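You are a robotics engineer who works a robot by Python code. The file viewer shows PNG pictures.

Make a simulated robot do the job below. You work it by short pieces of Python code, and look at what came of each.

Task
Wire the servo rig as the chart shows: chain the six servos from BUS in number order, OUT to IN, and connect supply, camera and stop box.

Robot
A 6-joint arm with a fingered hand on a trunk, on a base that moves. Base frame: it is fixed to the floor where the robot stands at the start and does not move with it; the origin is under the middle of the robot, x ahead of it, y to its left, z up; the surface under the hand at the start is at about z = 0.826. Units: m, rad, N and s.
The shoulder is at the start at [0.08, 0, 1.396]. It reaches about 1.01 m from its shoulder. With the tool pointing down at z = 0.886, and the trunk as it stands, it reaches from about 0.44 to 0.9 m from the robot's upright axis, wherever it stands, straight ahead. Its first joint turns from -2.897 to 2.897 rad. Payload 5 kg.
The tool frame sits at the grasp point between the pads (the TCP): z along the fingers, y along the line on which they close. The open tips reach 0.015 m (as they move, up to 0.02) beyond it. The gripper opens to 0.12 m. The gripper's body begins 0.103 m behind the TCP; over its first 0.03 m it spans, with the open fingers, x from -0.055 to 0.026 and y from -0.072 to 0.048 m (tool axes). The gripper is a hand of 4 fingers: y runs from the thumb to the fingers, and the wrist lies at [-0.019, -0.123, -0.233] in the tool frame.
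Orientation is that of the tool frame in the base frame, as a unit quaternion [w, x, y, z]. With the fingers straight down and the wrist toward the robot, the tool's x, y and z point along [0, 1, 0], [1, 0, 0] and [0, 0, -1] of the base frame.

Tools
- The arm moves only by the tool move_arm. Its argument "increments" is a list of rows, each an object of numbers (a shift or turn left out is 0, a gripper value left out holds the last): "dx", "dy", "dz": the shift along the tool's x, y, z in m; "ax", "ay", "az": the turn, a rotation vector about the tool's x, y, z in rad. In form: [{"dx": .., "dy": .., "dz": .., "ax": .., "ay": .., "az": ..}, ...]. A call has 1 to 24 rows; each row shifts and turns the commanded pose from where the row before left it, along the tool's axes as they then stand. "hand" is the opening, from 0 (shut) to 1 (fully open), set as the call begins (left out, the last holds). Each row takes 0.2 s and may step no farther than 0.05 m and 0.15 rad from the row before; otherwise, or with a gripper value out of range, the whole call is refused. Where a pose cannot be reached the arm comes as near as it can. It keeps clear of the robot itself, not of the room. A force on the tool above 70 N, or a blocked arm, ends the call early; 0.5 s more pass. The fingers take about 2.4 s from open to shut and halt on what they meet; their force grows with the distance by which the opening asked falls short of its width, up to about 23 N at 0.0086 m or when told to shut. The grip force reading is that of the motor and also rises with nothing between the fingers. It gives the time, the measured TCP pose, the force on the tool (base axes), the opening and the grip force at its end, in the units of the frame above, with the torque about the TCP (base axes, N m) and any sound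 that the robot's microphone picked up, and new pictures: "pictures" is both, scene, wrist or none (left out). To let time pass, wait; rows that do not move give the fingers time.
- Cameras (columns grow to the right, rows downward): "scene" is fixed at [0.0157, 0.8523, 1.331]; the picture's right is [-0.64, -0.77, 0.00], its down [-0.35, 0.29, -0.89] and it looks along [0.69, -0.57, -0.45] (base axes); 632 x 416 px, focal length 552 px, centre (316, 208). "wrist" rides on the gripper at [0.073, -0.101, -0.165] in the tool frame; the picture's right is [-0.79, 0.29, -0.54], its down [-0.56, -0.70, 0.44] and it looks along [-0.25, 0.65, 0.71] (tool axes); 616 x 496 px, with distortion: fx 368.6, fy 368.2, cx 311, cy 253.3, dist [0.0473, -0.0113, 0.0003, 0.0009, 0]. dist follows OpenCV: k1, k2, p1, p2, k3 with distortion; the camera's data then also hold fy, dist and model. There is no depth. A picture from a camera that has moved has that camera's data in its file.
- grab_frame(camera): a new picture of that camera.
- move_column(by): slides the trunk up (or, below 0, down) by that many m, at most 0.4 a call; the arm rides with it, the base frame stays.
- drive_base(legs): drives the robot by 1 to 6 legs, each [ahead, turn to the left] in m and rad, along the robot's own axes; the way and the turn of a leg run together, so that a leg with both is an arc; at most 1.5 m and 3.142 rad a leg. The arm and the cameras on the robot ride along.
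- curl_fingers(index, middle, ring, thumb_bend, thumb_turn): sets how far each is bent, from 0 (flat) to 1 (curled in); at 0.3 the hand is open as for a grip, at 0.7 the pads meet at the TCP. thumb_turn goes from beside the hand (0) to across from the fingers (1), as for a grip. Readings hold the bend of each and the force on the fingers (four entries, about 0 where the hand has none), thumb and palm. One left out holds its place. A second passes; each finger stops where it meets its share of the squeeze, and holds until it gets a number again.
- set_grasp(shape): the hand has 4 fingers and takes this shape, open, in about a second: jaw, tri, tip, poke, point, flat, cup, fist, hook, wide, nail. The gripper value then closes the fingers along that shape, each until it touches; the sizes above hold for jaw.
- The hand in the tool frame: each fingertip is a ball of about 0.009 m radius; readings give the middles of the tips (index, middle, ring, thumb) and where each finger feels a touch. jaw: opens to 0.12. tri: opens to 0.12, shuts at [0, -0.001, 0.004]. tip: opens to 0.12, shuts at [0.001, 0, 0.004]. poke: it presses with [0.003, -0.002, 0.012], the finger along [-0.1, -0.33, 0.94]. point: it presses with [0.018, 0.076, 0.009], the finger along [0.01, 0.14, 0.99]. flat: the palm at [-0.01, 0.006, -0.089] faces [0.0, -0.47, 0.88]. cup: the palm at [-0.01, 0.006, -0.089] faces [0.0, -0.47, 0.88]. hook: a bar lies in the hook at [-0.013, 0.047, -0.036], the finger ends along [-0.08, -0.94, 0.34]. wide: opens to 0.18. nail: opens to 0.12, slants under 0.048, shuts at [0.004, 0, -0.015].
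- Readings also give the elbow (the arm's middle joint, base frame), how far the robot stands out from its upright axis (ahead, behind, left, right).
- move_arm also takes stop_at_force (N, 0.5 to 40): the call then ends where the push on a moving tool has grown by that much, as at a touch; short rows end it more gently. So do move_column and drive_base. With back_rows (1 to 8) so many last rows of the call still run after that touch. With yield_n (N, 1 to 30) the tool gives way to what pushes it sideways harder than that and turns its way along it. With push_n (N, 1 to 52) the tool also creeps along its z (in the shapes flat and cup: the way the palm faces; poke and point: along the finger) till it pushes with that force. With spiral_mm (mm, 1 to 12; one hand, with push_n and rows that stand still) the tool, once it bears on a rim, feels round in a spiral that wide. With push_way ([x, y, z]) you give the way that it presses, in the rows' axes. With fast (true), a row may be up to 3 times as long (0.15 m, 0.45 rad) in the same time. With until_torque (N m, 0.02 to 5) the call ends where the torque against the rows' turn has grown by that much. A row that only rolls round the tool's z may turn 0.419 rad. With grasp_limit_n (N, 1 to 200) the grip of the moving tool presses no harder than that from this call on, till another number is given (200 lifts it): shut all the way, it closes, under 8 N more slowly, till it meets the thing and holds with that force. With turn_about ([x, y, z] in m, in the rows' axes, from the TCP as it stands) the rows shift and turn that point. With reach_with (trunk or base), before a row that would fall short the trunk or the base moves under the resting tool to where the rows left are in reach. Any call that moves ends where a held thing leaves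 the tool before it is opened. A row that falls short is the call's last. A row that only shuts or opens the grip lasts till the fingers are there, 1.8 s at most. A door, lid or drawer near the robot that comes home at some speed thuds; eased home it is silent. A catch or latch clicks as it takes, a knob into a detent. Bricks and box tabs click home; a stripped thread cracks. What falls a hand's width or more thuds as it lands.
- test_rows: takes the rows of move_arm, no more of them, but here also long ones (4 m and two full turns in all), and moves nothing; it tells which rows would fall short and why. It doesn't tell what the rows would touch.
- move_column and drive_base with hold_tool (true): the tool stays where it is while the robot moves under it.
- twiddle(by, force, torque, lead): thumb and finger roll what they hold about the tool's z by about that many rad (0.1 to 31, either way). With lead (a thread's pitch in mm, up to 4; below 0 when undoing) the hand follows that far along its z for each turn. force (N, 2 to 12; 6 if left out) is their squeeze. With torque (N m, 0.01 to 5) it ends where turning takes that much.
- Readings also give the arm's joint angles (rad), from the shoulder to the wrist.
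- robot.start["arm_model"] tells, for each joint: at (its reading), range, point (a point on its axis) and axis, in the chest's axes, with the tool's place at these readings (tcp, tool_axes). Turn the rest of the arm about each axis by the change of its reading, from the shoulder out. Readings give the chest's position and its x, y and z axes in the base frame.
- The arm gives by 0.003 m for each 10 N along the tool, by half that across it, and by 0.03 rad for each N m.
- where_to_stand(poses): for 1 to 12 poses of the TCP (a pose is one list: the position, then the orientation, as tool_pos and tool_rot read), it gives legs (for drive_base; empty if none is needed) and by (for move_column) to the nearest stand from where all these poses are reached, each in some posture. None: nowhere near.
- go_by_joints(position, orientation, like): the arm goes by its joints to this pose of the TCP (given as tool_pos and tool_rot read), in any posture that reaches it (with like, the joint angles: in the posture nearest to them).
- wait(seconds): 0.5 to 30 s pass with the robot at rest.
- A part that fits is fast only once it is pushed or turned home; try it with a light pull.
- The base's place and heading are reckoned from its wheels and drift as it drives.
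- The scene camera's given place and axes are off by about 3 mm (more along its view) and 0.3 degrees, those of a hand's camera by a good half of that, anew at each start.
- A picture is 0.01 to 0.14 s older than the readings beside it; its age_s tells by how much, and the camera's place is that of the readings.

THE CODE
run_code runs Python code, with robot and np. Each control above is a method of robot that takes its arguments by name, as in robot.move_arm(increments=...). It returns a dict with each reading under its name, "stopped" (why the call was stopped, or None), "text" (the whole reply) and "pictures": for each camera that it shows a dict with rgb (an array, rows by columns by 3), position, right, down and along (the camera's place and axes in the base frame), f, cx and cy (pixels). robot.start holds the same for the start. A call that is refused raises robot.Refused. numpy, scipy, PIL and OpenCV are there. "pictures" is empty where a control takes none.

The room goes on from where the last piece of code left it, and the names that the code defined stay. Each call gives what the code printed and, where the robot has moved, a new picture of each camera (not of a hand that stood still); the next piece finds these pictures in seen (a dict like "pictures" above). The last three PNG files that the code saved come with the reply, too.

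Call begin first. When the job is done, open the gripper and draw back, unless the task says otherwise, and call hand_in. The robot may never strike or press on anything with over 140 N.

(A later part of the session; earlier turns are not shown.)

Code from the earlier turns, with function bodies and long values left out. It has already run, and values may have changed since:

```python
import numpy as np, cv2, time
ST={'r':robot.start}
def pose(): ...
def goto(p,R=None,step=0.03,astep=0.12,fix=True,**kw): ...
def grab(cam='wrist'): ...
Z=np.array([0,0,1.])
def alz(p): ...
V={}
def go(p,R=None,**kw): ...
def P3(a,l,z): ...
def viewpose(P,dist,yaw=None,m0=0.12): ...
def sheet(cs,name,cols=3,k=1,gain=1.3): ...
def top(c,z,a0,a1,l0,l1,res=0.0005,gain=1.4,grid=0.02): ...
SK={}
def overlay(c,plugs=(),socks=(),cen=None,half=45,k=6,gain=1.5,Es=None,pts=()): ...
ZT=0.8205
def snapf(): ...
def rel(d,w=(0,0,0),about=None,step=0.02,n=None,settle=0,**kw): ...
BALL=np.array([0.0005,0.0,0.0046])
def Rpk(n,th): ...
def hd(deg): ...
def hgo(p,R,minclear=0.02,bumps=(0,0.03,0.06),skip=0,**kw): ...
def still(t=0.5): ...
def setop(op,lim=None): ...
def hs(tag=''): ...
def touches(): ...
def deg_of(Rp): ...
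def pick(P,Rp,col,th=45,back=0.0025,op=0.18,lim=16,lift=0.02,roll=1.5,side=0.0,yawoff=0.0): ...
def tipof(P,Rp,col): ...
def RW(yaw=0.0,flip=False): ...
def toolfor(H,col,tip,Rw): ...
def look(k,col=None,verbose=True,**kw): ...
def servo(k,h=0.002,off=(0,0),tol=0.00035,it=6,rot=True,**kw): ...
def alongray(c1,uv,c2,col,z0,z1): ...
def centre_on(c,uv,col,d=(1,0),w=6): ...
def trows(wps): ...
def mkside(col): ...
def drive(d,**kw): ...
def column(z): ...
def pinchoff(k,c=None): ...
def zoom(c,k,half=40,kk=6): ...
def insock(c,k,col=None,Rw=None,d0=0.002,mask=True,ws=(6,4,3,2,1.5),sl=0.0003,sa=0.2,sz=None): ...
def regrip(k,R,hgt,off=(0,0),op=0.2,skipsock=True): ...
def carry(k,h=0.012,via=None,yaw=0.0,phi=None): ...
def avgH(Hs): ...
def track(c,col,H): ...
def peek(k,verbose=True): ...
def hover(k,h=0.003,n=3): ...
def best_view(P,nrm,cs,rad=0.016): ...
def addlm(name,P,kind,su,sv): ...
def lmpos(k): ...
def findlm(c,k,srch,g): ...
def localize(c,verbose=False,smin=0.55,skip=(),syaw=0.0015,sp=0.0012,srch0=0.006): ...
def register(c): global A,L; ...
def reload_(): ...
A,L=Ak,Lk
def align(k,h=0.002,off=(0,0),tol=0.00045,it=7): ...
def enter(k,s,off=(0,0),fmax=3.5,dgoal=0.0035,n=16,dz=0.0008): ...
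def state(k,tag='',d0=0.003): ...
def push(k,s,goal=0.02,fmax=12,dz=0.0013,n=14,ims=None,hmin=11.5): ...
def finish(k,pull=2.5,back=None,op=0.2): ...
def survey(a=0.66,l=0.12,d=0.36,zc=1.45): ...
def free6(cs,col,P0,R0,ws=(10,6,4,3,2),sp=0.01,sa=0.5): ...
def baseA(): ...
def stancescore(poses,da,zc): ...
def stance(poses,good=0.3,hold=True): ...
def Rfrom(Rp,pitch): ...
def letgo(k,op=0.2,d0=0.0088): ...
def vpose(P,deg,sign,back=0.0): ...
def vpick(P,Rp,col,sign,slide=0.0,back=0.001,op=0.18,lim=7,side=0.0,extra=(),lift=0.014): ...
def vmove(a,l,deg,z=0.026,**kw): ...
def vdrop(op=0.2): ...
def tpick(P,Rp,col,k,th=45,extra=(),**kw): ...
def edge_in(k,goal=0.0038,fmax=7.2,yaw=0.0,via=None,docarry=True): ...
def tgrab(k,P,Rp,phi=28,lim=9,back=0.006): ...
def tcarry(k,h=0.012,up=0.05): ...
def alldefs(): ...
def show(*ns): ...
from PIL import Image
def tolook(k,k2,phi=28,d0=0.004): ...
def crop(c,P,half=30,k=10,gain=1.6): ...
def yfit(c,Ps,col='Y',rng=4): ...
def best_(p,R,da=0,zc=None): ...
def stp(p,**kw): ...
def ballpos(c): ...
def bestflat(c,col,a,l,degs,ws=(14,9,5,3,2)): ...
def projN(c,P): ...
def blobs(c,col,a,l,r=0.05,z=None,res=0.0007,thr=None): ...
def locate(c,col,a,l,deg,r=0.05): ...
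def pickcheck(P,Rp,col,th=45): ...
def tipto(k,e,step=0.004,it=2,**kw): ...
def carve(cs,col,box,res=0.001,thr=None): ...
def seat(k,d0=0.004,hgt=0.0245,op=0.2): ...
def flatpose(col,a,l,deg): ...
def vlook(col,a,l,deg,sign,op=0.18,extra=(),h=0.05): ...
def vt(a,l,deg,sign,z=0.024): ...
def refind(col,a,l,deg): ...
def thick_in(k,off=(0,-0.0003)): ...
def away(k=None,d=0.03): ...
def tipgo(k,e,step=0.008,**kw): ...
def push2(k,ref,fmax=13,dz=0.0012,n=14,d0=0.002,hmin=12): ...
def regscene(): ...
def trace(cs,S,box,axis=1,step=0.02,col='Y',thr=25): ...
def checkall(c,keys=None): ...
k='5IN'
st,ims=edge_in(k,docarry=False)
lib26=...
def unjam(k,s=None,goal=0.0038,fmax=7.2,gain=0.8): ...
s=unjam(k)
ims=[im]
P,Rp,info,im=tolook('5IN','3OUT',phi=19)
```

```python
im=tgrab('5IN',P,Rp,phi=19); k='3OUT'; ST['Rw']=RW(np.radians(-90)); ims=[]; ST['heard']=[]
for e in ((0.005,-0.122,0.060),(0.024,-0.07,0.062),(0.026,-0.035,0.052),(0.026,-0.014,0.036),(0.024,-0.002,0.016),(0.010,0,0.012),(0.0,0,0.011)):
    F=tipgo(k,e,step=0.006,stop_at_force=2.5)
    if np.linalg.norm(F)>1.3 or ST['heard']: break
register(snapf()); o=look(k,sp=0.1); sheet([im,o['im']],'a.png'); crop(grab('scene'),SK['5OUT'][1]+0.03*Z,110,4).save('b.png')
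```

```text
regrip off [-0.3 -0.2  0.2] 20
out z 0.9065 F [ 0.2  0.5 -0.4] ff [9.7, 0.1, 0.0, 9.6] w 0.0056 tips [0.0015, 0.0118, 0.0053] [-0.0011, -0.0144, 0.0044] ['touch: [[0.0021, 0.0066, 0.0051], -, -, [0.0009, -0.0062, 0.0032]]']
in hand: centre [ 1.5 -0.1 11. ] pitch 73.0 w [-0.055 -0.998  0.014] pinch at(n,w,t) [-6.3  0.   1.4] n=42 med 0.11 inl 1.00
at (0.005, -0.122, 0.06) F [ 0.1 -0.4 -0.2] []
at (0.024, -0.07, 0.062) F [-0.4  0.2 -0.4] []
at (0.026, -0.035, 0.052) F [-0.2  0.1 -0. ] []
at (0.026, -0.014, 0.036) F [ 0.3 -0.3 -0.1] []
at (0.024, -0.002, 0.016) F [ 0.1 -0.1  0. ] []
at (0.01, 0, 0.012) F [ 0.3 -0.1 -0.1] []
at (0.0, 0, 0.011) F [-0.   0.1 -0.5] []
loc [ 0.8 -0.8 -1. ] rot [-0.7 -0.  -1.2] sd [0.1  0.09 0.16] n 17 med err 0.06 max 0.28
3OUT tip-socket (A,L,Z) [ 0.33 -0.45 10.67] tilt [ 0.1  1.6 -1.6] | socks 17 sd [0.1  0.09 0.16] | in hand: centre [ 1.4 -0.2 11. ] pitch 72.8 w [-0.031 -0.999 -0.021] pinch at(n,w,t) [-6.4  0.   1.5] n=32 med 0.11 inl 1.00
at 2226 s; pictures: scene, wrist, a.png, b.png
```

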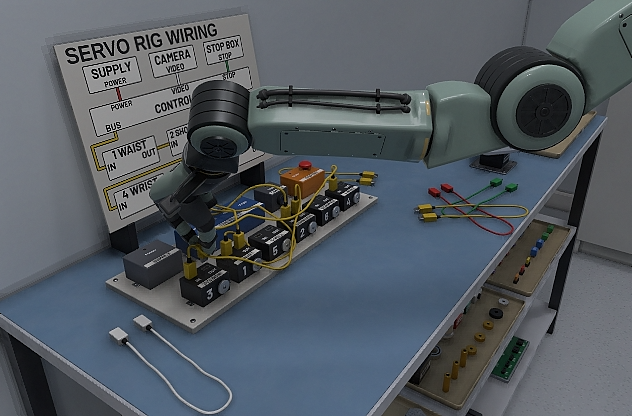

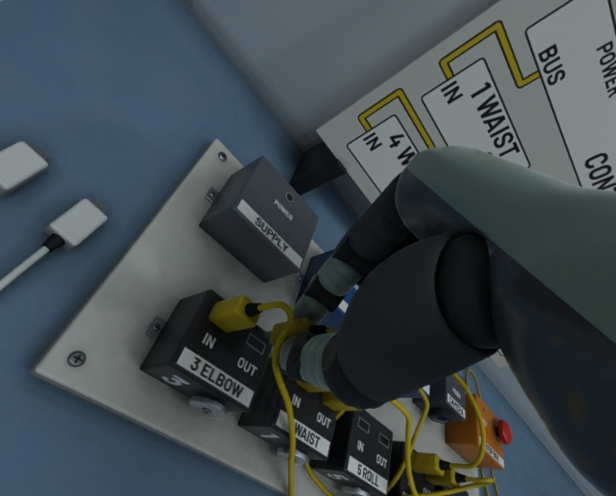

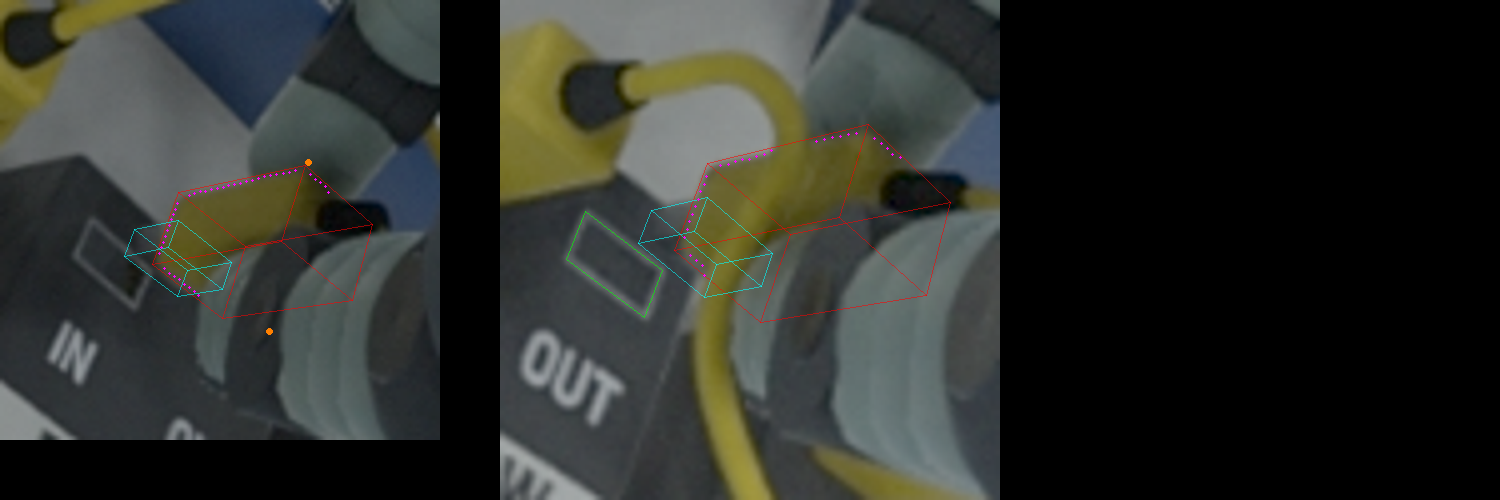

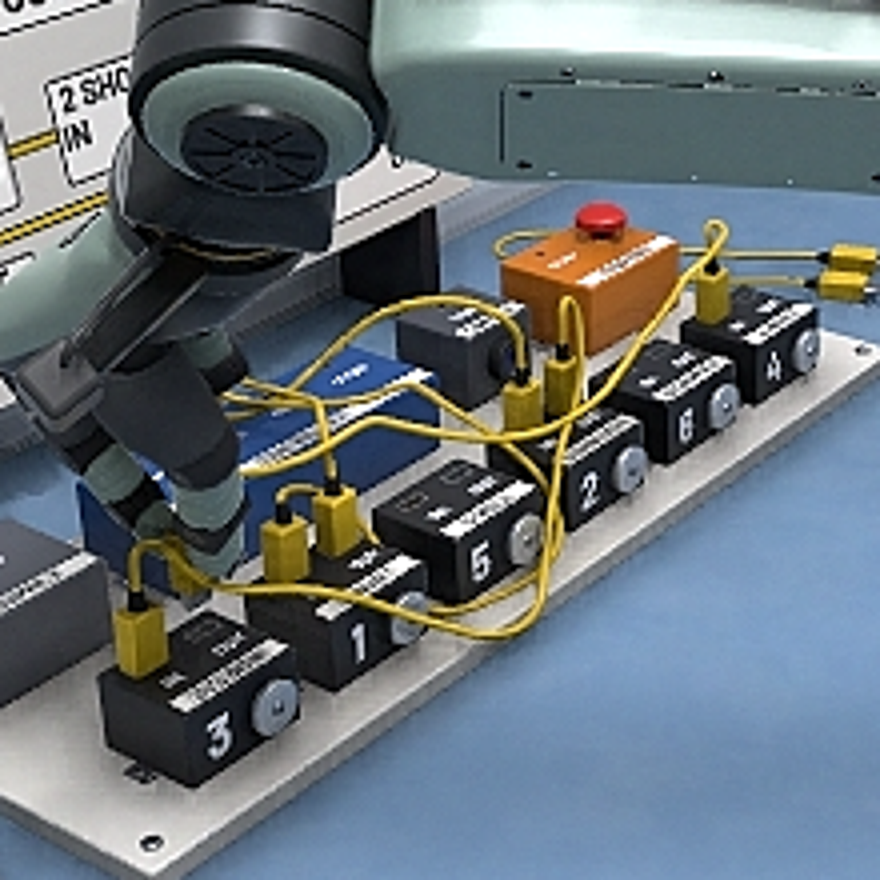

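```python
lib26+='''
def thick2(k,off=(0.0001,-0.0007)):
    ST['heard']=[]; o=hover(k); s=align(k,off=off); s=enter(k,s,off=off); ims=[o['im'],crop(s['c'],SK[k][1]+0.006*Z,30,8,2.6)]
    if s['st']!='in' or s['e'][2]>-0.0023: return 'not in',ims
    setop(0,12); pinch(3,True); e,c=pinchoff(k); ref=(0.3,float(np.clip(e[1],0,1.3))); print('entry pinch',e.round(1))
    snap,im2=push2(k,ref,n=12,d0=0.003); ims+=im2[-1:]
    if not snap: return 'no snap',ims
    im,info=letgo(k,op=0.18); ims.append(im)
    away(k); still(); c,li=localize(snapf(),skip=(k,)); P,Rp,info=insock(c,k,d0=0.0088,sa=0.1); print(info['txt']); ims.append(overlay(c,[(P,Rp,ST['col'])],[k],half=60,k=4,gain=2)); ST['centred']=False
    return 'seated',ims
'''
exec(lib26)
st,ims=thick2(k); print(st,ST['heard']); sheet(ims,'a.png')
```

```text
3OUT tip-socket (A,L,Z) [-0.84 -0.21  2.67] tilt [-1.3 -0.4 -0.4] | socks 15 sd [0.1  0.09 0.15] | in hand: centre [ 1.4 -0.2 11.4] pitch 73.9 w [-0.033 -0.999 -0.011] pinch at(n,w,t) [-6.8  0.   1.6] n=34 med 0.14 inl 0.97
enter: in steps 9 tip [ 0.  -1.2 -3.6] F [ 0.7 -0.2  2.6]
entry pinch [ 0.1  0.4 24.9]
  pinch [ 0.8  0.3 24.7] F [0.6 0.2 3.9] depth 2.8 n 34
  pinch [ 1.1  1.2 24.5] F [ 0.2 -0.2  5.1] depth 3.1 n 33
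  pinch [ 0.3  0.7 24.3] F [1.3 0.4 7. ] depth 3.2 n 34
  pinch [ 0.7  0.8 24. ] F [0.5 1.  8.8] depth 3.3 n 33
  pinch [ 0.4  0.6 23.8] F [ 0.4  0.4 10. ] depth 3.4 n 33
  pinch [ 0.1  0.4 22.6] F [1.  0.4 9.3] depth 4.6 n 33
  pinch [ 0.5  0.3 22. ] F [ 0.5  0.4 10.7] depth 5.1 n 33
  pinch [ 0.1  0.3 19.8] F [1.7 0.5 9.5] depth 7.3 n 34
  >> heard: snap
  pinch [ 0.3  0.6 18. ] F [1.3 0.2 9. ] depth 9.0 n 28
  pinch [ 0.6  0.4 17.8] F [-0.1  0.4 10.6] depth 8.9 n 24
released: depth 9.0 off [-0.2 -0.2] top leans (A,L) -1.0 0.2 yaw 4.0 sd [2.3 2.  2.4] n=33 med 0.14 F [ 0.3 -0.2  0.9]
depth 9.4 off [-0.  -0.2] top leans (A,L) -0.6 -0.9 yaw 6.1 sd [1.2 0.8 1.1] n=43 med 0.13
seated []
at 2277 s; pictures: scene, wrist, a.png
```

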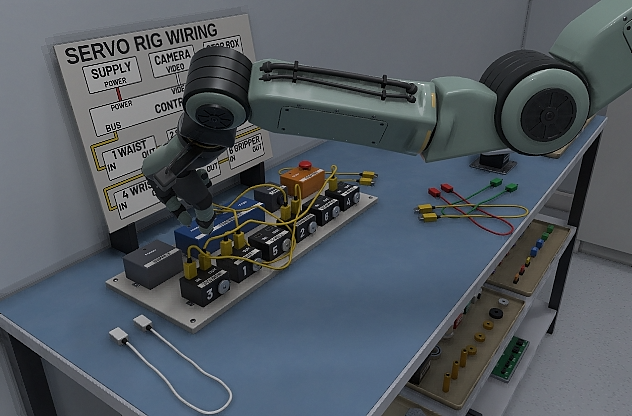

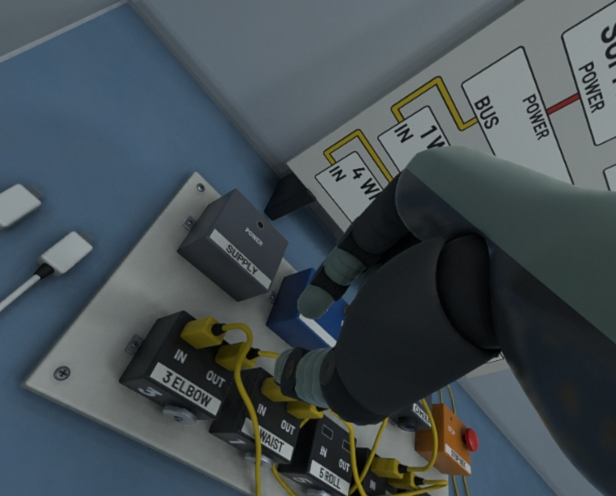

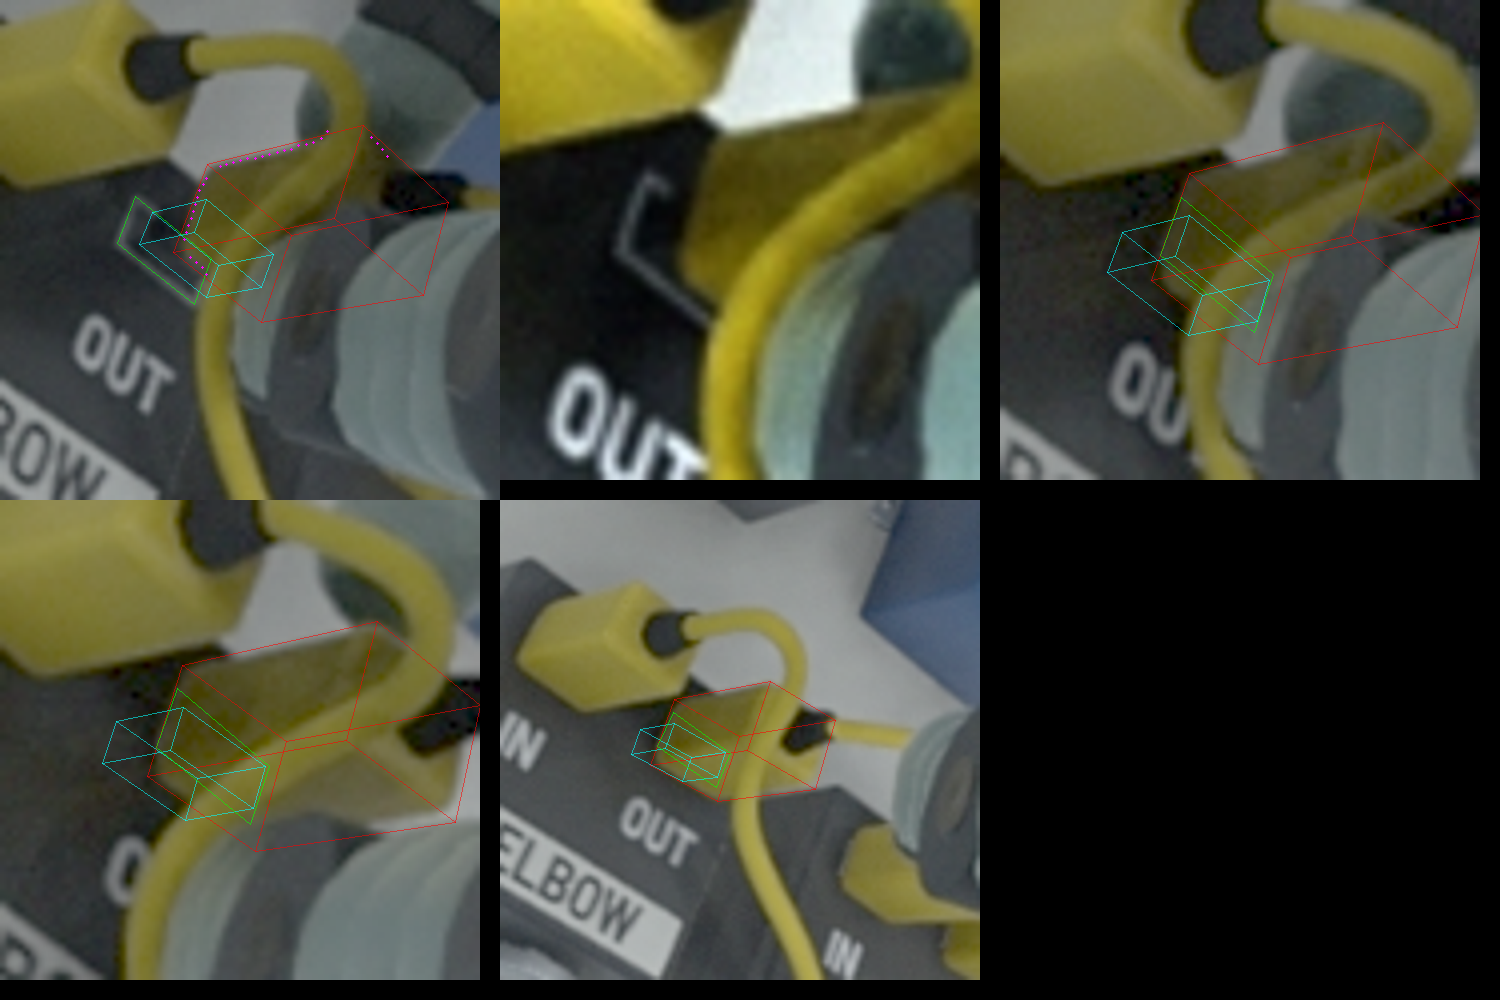

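```python
rel(0.04*Z,step=0.012); c1=survey(0.76,0.06,0.38); print(ST['heard'])
top(c1,0.866,0.66,0.93,-0.08,0.40,res=0.0005).save('b.png'); S2,b=regscene(); crop(S2,SK['5OUT'][1]+0.03*Z,110,5).save('c.png')
rel(-0.08*L+0.05*A,step=0.02); still(); c2,li=localize(snapf())
trace([c2],S2,[(0.72,0.80),(-0.0,0.26),(0.868,0.93)])
```

```text
loc [-2.2  1.2  0.1] rot [-0.2  0.4 -1.2] sd [0.2  0.19 0.27] n 27 med err 0.10 max 0.43
[]
0.005 [([0.774, 0.005, 0.881], 147), ([0.766, 0.005, 0.91], 50)]
0.025 [([0.76, 0.025, 0.903], 196)]
0.045 [([0.75, 0.045, 0.912], 140)]
0.065 [([0.745, 0.065, 0.916], 63)]
0.085 [([0.741, 0.085, 0.916], 104), ([0.764, 0.085, 0.924], 92)]
0.105 [([0.739, 0.105, 0.912], 128), ([0.773, 0.105, 0.902], 900)]
0.125 [([0.739, 0.125, 0.896], 60), ([0.765, 0.125, 0.876], 96), ([0.786, 0.125, 0.875], 217), ([0.742, 0.125, 0.924], 231), ([0.769, 0.125, 0.911], 357)]
0.145 [([0.737, 0.145, 0.924], 40), ([0.78, 0.145, 0.91], 74), ([0.778, 0.145, 0.878], 310), ([0.753, 0.145, 0.887], 267), ([0.725, 0.145, 0.91], 37)]
0.165 [([0.785, 0.165, 0.876], 88), ([0.727, 0.165, 0.898], 21), ([0.729, 0.165, 0.928], 11), ([0.743, 0.165, 0.894], 185), ([0.744, 0.165, 0.93], 7)]
0.185 [([0.746, 0.185, 0.929], 8), ([0.747, 0.185, 0.883], 34), ([0.749, 0.185, 0.903], 104), ([0.734, 0.185, 0.91], 3), ([0.731, 0.185, 0.883], 71)]
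0.205 [([0.72, 0.205, 0.906], 9), ([0.754, 0.205, 0.905], 58), ([0.756, 0.205, 0.89], 21)]
0.225 [([0.769, 0.225, 0.898], 46)]
at 2283 s; pictures: scene, wrist, b.png, c.png
```

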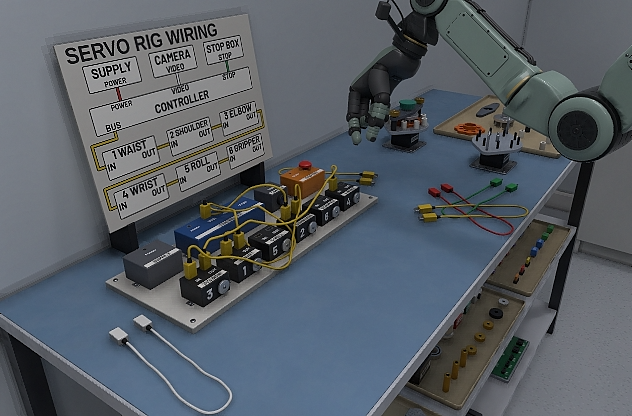

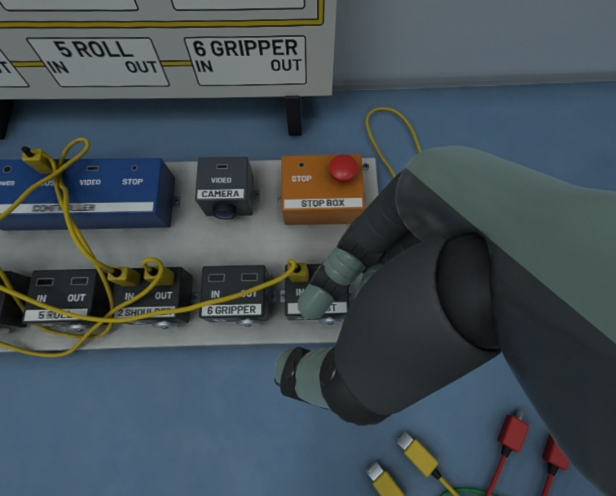

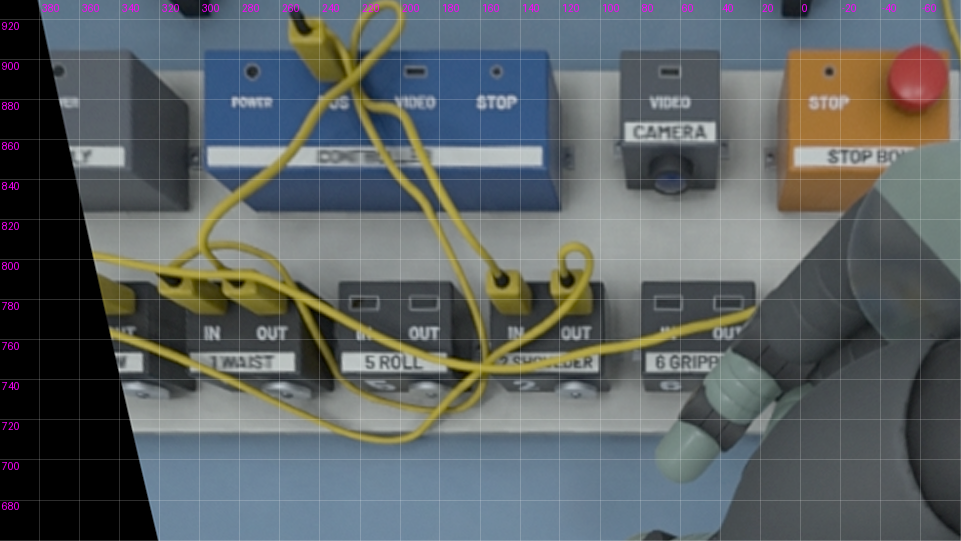

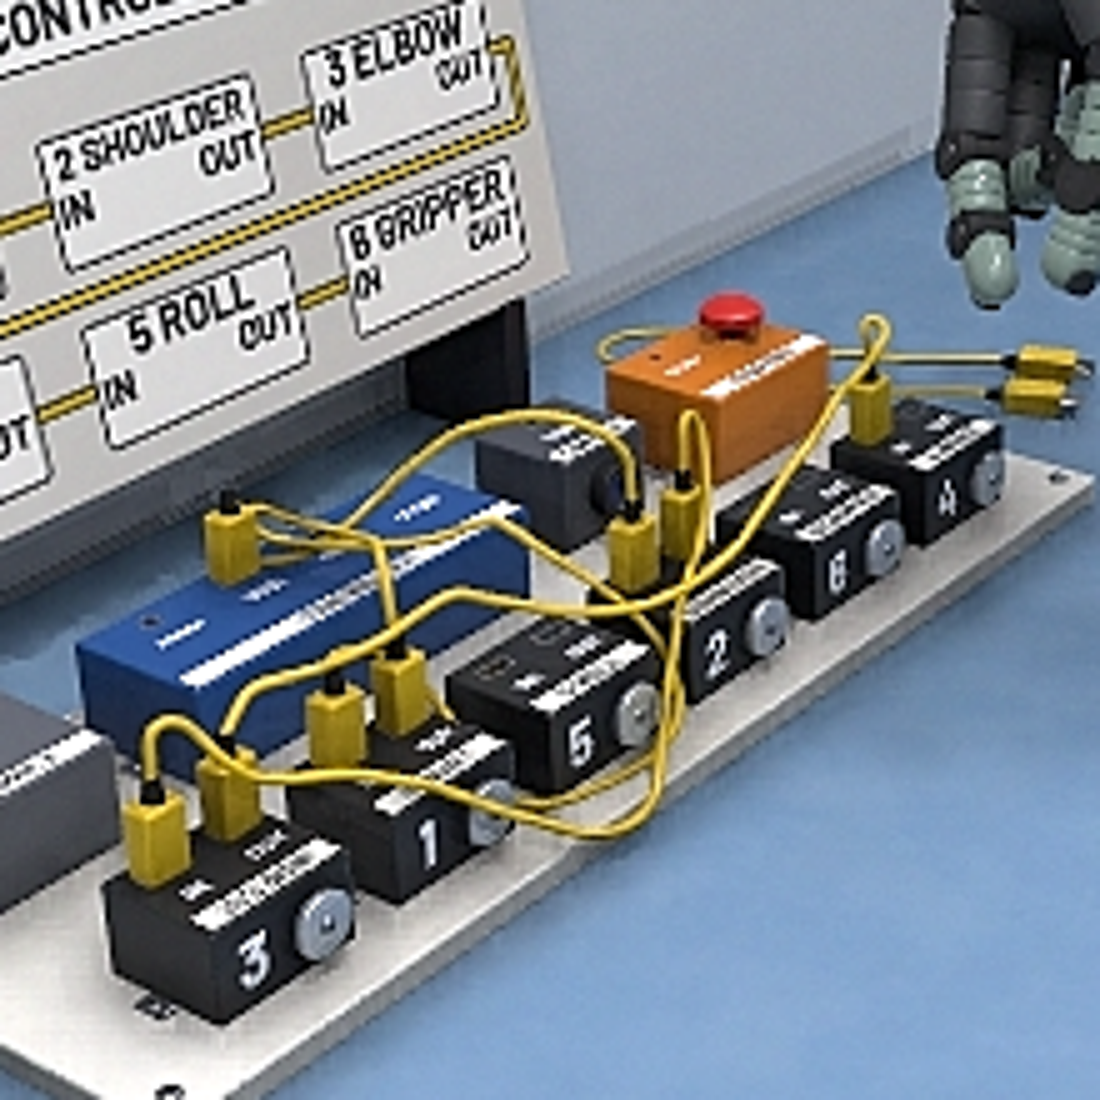

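```python
p,R=viewpose(P3(0.78,-0.20,0.83),0.36); hgo(p,R); still(); c=snapf(); V['right']=c
top(c,ZT+0.006,0.55,0.98,-0.36,0.0,res=0.0005,gain=1.5).save('b.png')
for b_ in blobs(c,'Y',0.78,-0.17,0.06): print(b_)
for aa,zc in ((0.05,1.42),(0.11,1.42),(0.11,1.36),(0.05,1.36),(0,1.36),(0,1.42)):
    print(aa,zc,[[float(best_(*vt(a_,l_,d_,s_,z=0.01),aa-baseA(),zc)) for a_,l_,d_ in w] for s_,w in ((1,[(0.79,-0.15,205),(0.70,-0.14,170),(0.66,-0.03,100),(0.62,0.2,95),(0.6,0.35,95)]),(-1,[(0.79,-0.15,205),(0.70,-0.14,165)]))])
```

```text
(array([ 0.7911, -0.1597]), np.float64(-158.77981599198364), 211.19000000000003)
(array([ 0.8046, -0.1954]), np.float64(-159.6997081602581), 208.74)
0.05 1.42 [[-0.08, 0.34, 0.38, 0.33, 0.58], [0.72, 0.26]]
0.11 1.42 [[-0.05, 0.2, 0.17, 0.14, 0.42], [0.63, 0.18]]
0.11 1.36 [[-0.02, 0.06, 0.02, 0.02, 0.12], [0.41, 0.05]]
0.05 1.36 [[-0.07, 0.19, 0.1, 0.07, 0.21], [0.57, 0.12]]
0 1.36 [[-0.11, 0.35, 0.2, 0.16, 0.33], [0.68, 0.22]]
0 1.42 [[-0.14, -0.01, 0.56, 0.5, 0.72], [0.51, 0.38]]
at 2286 s; pictures: scene, wrist, b.png
```

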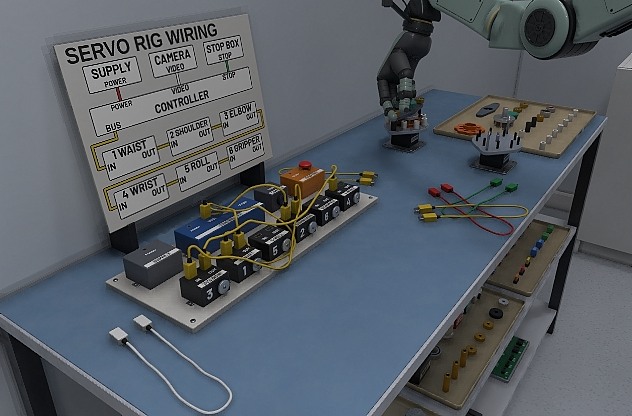

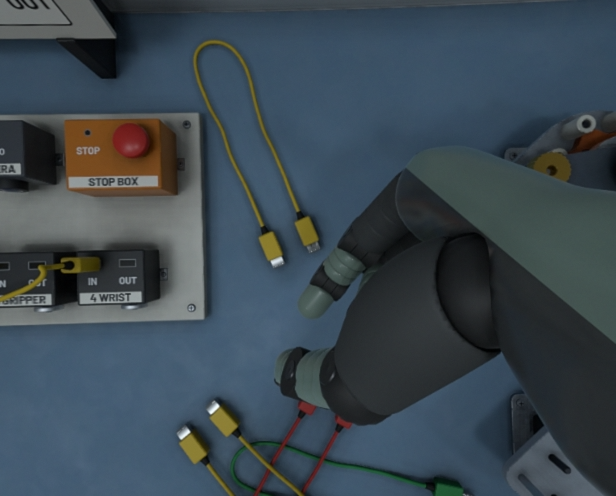

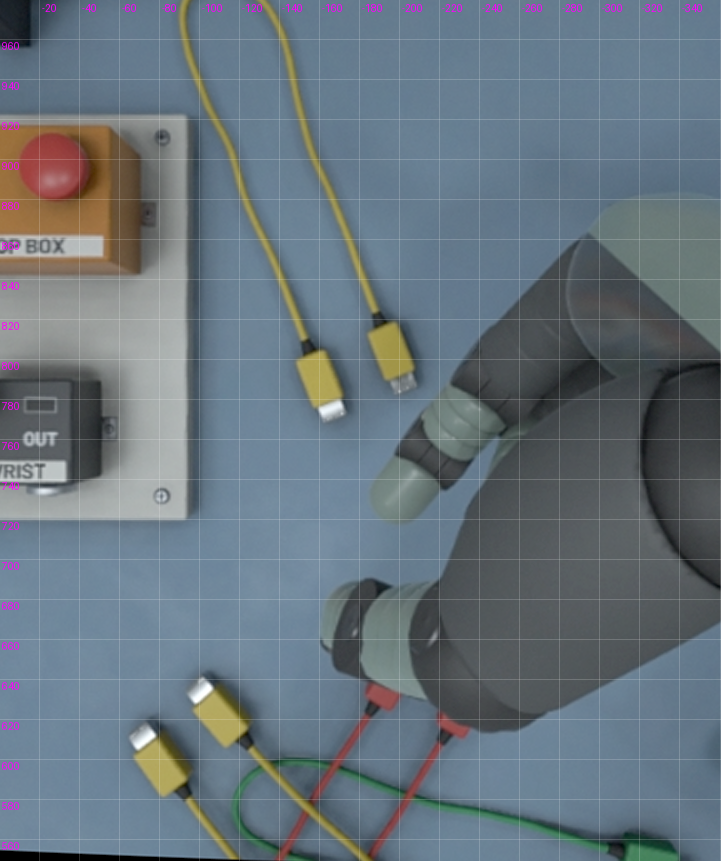

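```python
def TP(a,l,z,h,th): R=Rpk(hd(h),np.radians(th)); return P3(a,l,z)-R@BALL,R
way=[(0.791,-0.16,0.831,21,0),(0.78,-0.18,0.95,50,0),(0.78,-0.2,1.08,110,-20),(0.78,-0.2,1.29,170,-55),(0.68,-0.1,1.31,180,-60),(0.65,0.32,1.31,170,-60),(0.63,0.25,1.18,160,-50),(0.58,0.14,1.05,150,-35),(0.57,0.06,0.93,165,-15),(0.66,0.04,0.84,195,0)]
for aa,zc in ((0.05,1.42),(0,1.42),(0,1.5),(0,1.58),(-0.06,1.5),(-0.06,1.42)):
    print(aa,zc,[float(best_(*TP(*w_),aa-baseA(),zc)) for w_ in way])
```

```text
0.05 1.42 [0.7, 0.59, 0.41, 0.23, 0.12, 0.22, 0.21, 0.14, 0.26, 0.15]
0 1.42 [0.41, 0.68, 0.51, 0.32, 0.18, 0.32, 0.34, 0.28, 0.3, 0.27]
0 1.5 [-0.03, 0.88, 0.68, 0.4, 0.26, 0.42, 0.41, 0.25, 0.4, -0.01]
0 1.58 [-0.08, 0.63, 0.88, 0.51, 0.36, 0.47, 0.45, 0.14, 0.37, -0.06]
-0.06 1.5 [-0.08, 0.49, 0.82, 0.51, 0.34, 0.59, 0.58, 0.45, 0.53, -0.06]
-0.06 1.42 [-0.04, 0.78, 0.65, 0.43, 0.26, 0.43, 0.48, 0.45, 0.35, -0.03]
at 2286 s; pictures: none, as the robot has not moved
```

```python
lib26+='''
def TP(a,l,z,h,th): R=Rpk(hd(h),np.radians(th)); return P3(a,l,z)-R@BALL,R
def tp(a,l,z,h,th,step=0.012,astep=0.07,**kw):
    r=hgo(*TP(a,l,z,h,th),step=step,astep=astep,bumps=(0,),minclear=kw.pop('minclear',0.004),**kw); return r
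def scn(box=(60,60,620,416)): return Image.fromarray(grab('scene')['rgb']).crop(box)
'''
exec(lib26)
drive(0.0-baseA()); ST['heard']=[]; ST['centred']=False
P,Rp,im=vlook('Y',0.791,-0.16,201,-1)
ims=vpick(P,Rp,'Y',-1); ims=[]
for w_ in way[1:4]: tp(*w_); pinch(1); ims.append(scn())
still(1.5); ims.append(scn()); sheet(ims,'a.png'); print(ST['heard'])
```

```text
base [0.0043, -0.0014, 0.276]
found A 0.7901 L -0.1593 z 0.8261 deg -158.6 71 0.07 1.0
pre A 0.7885 L -0.1595 z 0.8262 deg -158.8 74 0.05 1.0
STOPPED: stopped in row 5: the force on the tool changed by as much as was asked; th
press z 0.8344 F [ 0.3 -0.2  0.2] ff [0.3, 0.0, 0.0, 0.0] w 0.0227 tips [0.0008, 0.0204, 0.0047] [-0.0006, -0.0208, 0.0031] ['touch: [[0.0045, 0.0216, 0.0159], -, -, -]']
held z 0.8494 F [-0.1  0.3 -0.1] ff [6.5, 0.0, 0.1, 6.5] w 0.0124 tips [0.0017, 0.0135, 0.0054] [0.0001, -0.0158, 0.0033] ['touch: [[0.002, 0.0082, 0.0049], -, -, [0.0009, -0.0083, 0.002]]']
[]
at 2319 s; pictures: scene, wrist, a.png
```

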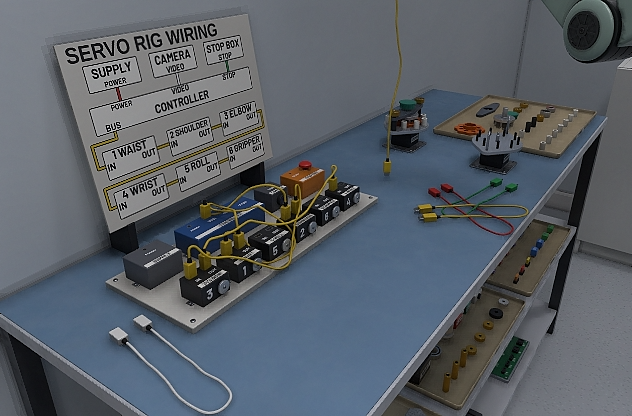

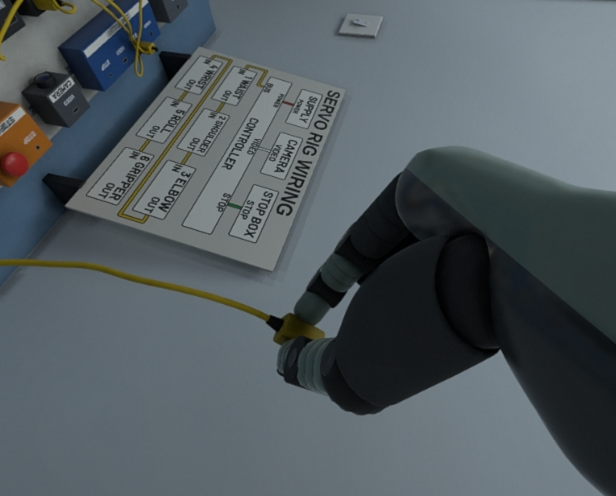

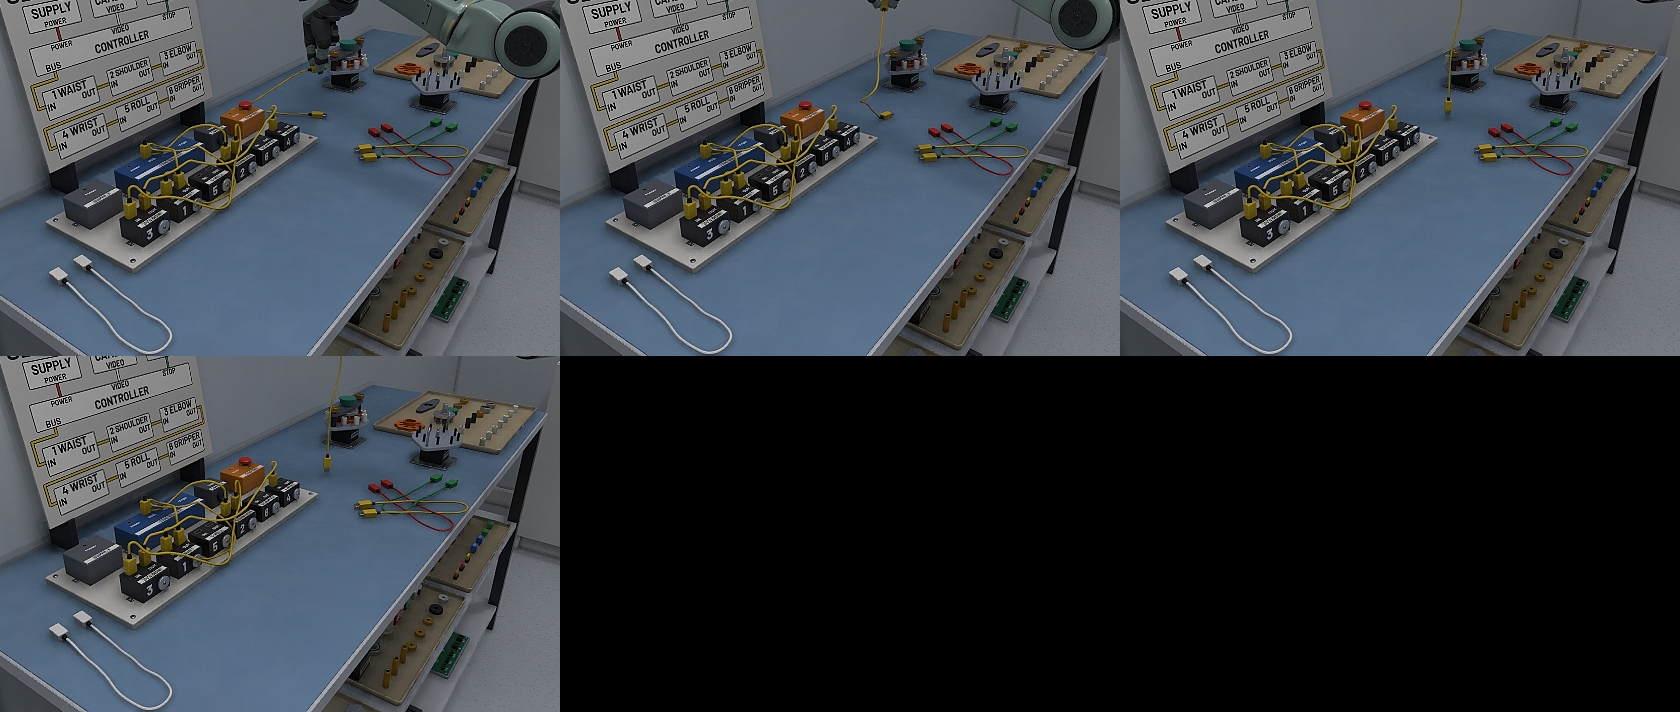

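```python
ims=[]
tp(0.72,-0.14,1.32,180,-60,step=0.01); tp(0.66,0.0,1.32,178,-60,step=0.012); tp(0.65,0.28,1.32,170,-60,step=0.012); still(2.0); tp(0.65,0.28,1.272,170,-60,step=0.006); ims.append(scn())
for w_ in ((0.635,0.235,1.22,165,-55),(0.595,0.15,1.12,160,-45),(0.565,0.08,1.03,160,-35),(0.572,0.03,0.96,175,-25),(0.615,0.025,0.90,190,-10),(0.668,0.035,0.845,195,0)):
    tp(*w_,step=0.01); pinch(1); ims.append(scn())
sheet(ims[1:],'a.png')
```

```text
at 2355 s; pictures: scene, wrist, a.png
```

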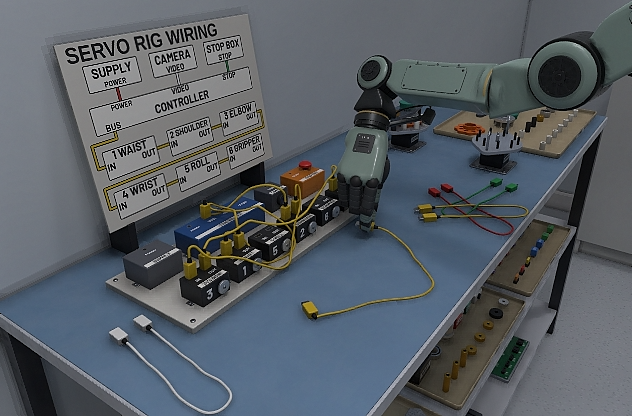

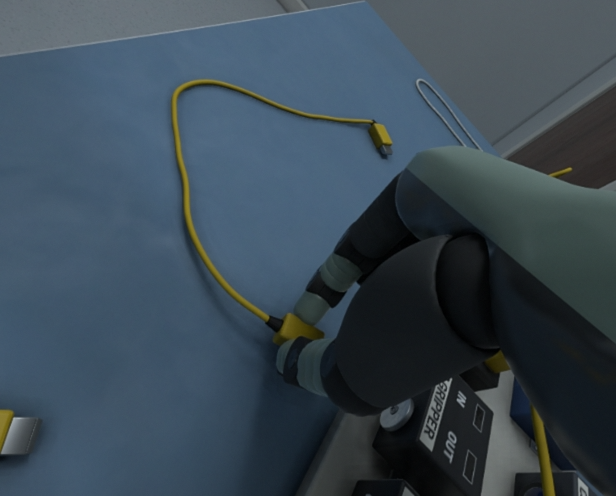

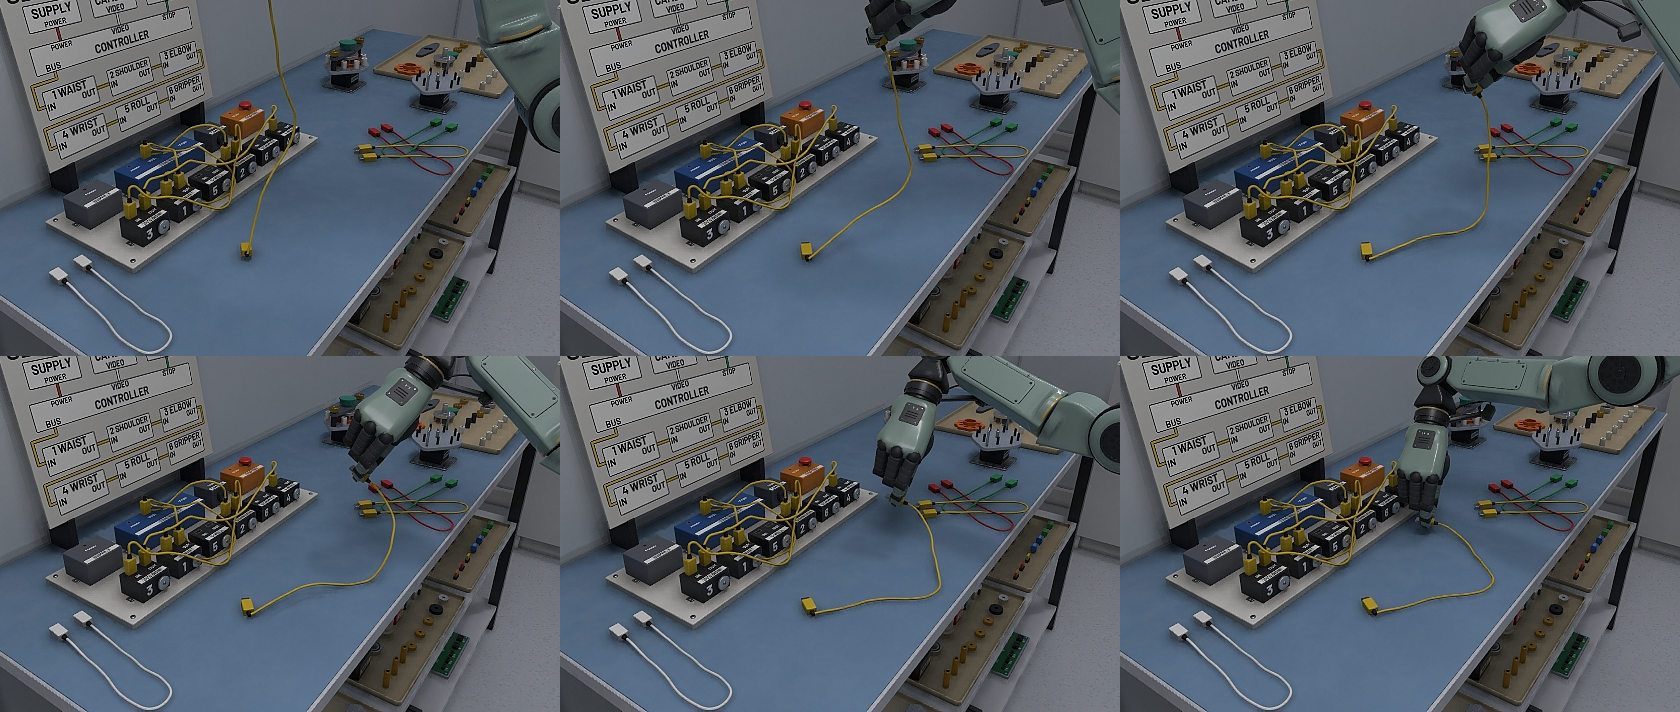

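```python
lib26+='''
def refind(col,a,l,deg):
    rel(0.05*Z,step=0.012); still(); c=snapf(); P,Rp,info=locate(c,col,a,l,deg)
    return P,Rp,overlay(c,[(P,Rp,col)],half=110,k=2)
'''
exec(lib26)
vdrop(); P,Rp,im=refind('Y',0.668,0.035,0); pickcheck(P,Rp,'Y'); im.save('a.png')
```

```text
STOPPED: stopped in row 7: the force on the tool changed by as much as was asked; th
found A 0.6718 L 0.0336 z 0.8264 deg -14.8 62 0.04 1.0
clear 0.0305 (0, 6) 0.0419 (0, 2) reach [0.32, 0.22, 0.28]
at 2363 s; pictures: scene, wrist, a.png
```

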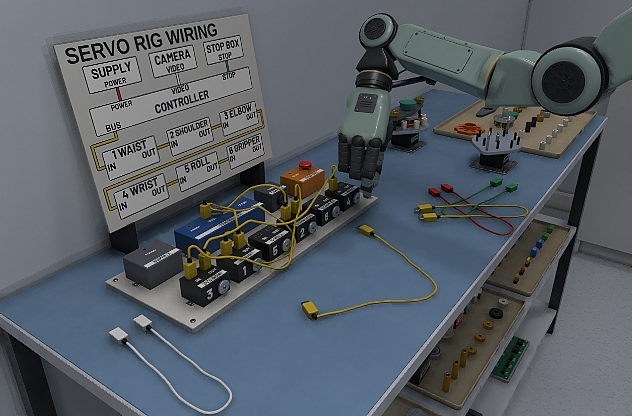

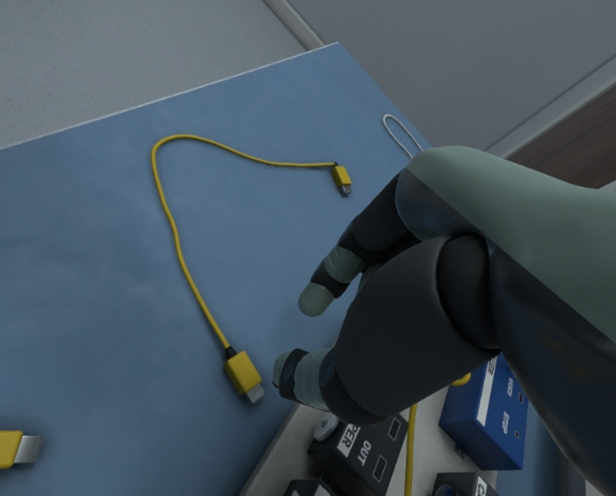

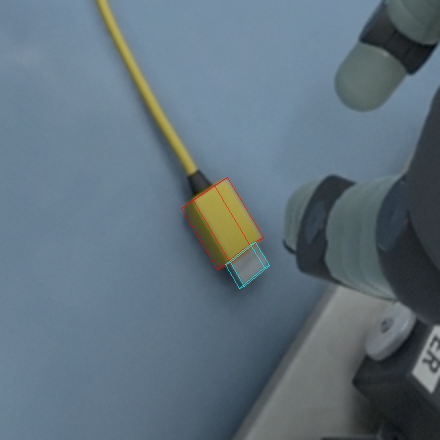

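```python
lib26+='''
def carry2(k,h=0.014,top=0.072,yaw=0.0,dA=0.004,via=None):
    ST['Rw']=RW(np.radians(yaw)); col=ST['col']; p,R=toolfor(ST['H'],col,SK[k][1]+top*Z+dA*A,ST['Rw'])
    p0,R0=pose()
    if p0[2]<0.89: go(p0+Z*(0.895-p0[2]),step=0.015)
    if via is None: via=p-0.085*A
    hgo(via,R,step=0.016,astep=0.08); hgo(p,R,step=0.012,bumps=(0,)); still(); register(snapf())
    p,R=toolfor(ST['H'],col,SK[k][1]+h*Z+dA*A,ST['Rw']); r=goto(p,R,step=0.006,stop_at_force=2.5); F=still(); print('carried: F',alz(F).round(1),ST['heard'])
'''
exec(lib26)
hgo(P3(0.65,0.03,0.93),Rpk(hd(90),0.2))
k='6IN'; ST['centred']=False; ST['heard']=[]
ims=tpick(P,Rp,'Y',k)
go(P3(0.65,0.03,0.885),step=0.01); hgo(P3(0.65,0.03,0.91),Rpk(hd(70),np.radians(15)),step=0.012,astep=0.07); hs('mid')
carry2(k); o=look(k,sp=0.1); sheet(ims+[o['im']],'a.png'); crop(grab('scene'),SK['2OUT'][1]+0.02*Z,90,5).save('b.png')
```

```text
pre A 0.6714 L 0.0340 z 0.8261 deg -15.1 66 0.1 1.0
STOPPED: stopped in row 10: the force on the tool changed by as much as was asked; t
press z 0.8332 F [-0.3 -0.3  2.5] ff [0.6, 0.0, 0.0, 1.6] w 0.0232 tips [0.0018, 0.0183, 0.0047] [0.0008, -0.0185, 0.0023] ['touch: [[-0.0052, 0.0189, 0.0135], -, -, [-0.0062, -0.0196, 0.0146]]']
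held z 0.8565 F [ 0.2  0.3 -0.4] ff [2.5, 0.0, 0.1, 2.6] w 0.0167 tips [0.0013, 0.0157, 0.0049] [0.0, -0.0157, 0.0034] ['touch: [[0.0023, 0.0091, 0.0054], -, -, [-0.0003, -0.0072, 0.004]]']
in hand: centre [ 0.7  0.9 11.6] pitch 45.9 w [-0.047 -0.999  0.011] pinch at(n,w,t) [-4.9  0.   5.2] n=31 med 0.05 inl 1.00
mid z 0.9090 F [-0.2 -0.4  0. ] ff [4.5, 0.1, 0.0, 4.4] w 0.0151 tips [0.0023, 0.0157, 0.004] [0.0005, -0.0147, 0.0025] ['touch: [[0.0023, 0.0093, 0.0051], -, -, [-0.0001, -0.0065, 0.0035]]']
loc [0.5 1.5 0.6] rot [1.2 1.4 2.1] sd [0.15 0.08 0.13] n 29 med err 0.13 max 0.30
carried: F [-0.2 -0.2  0.3] []
6IN tip-socket (A,L,Z) [-0.57 -3.78 13.48] tilt [-8.  15.5  0.2] | socks 16 sd [0.11 0.08 0.1 ] | in hand: centre [ 2.9  0.  12. ] pitch 30.4 w [-0.16  -0.984 -0.072] pinch at(n,w,t) [-5.6  0.   5.5] n=31 med 0.08 inl 0.94
at 2412 s; pictures: scene, wrist, a.png, b.png
```

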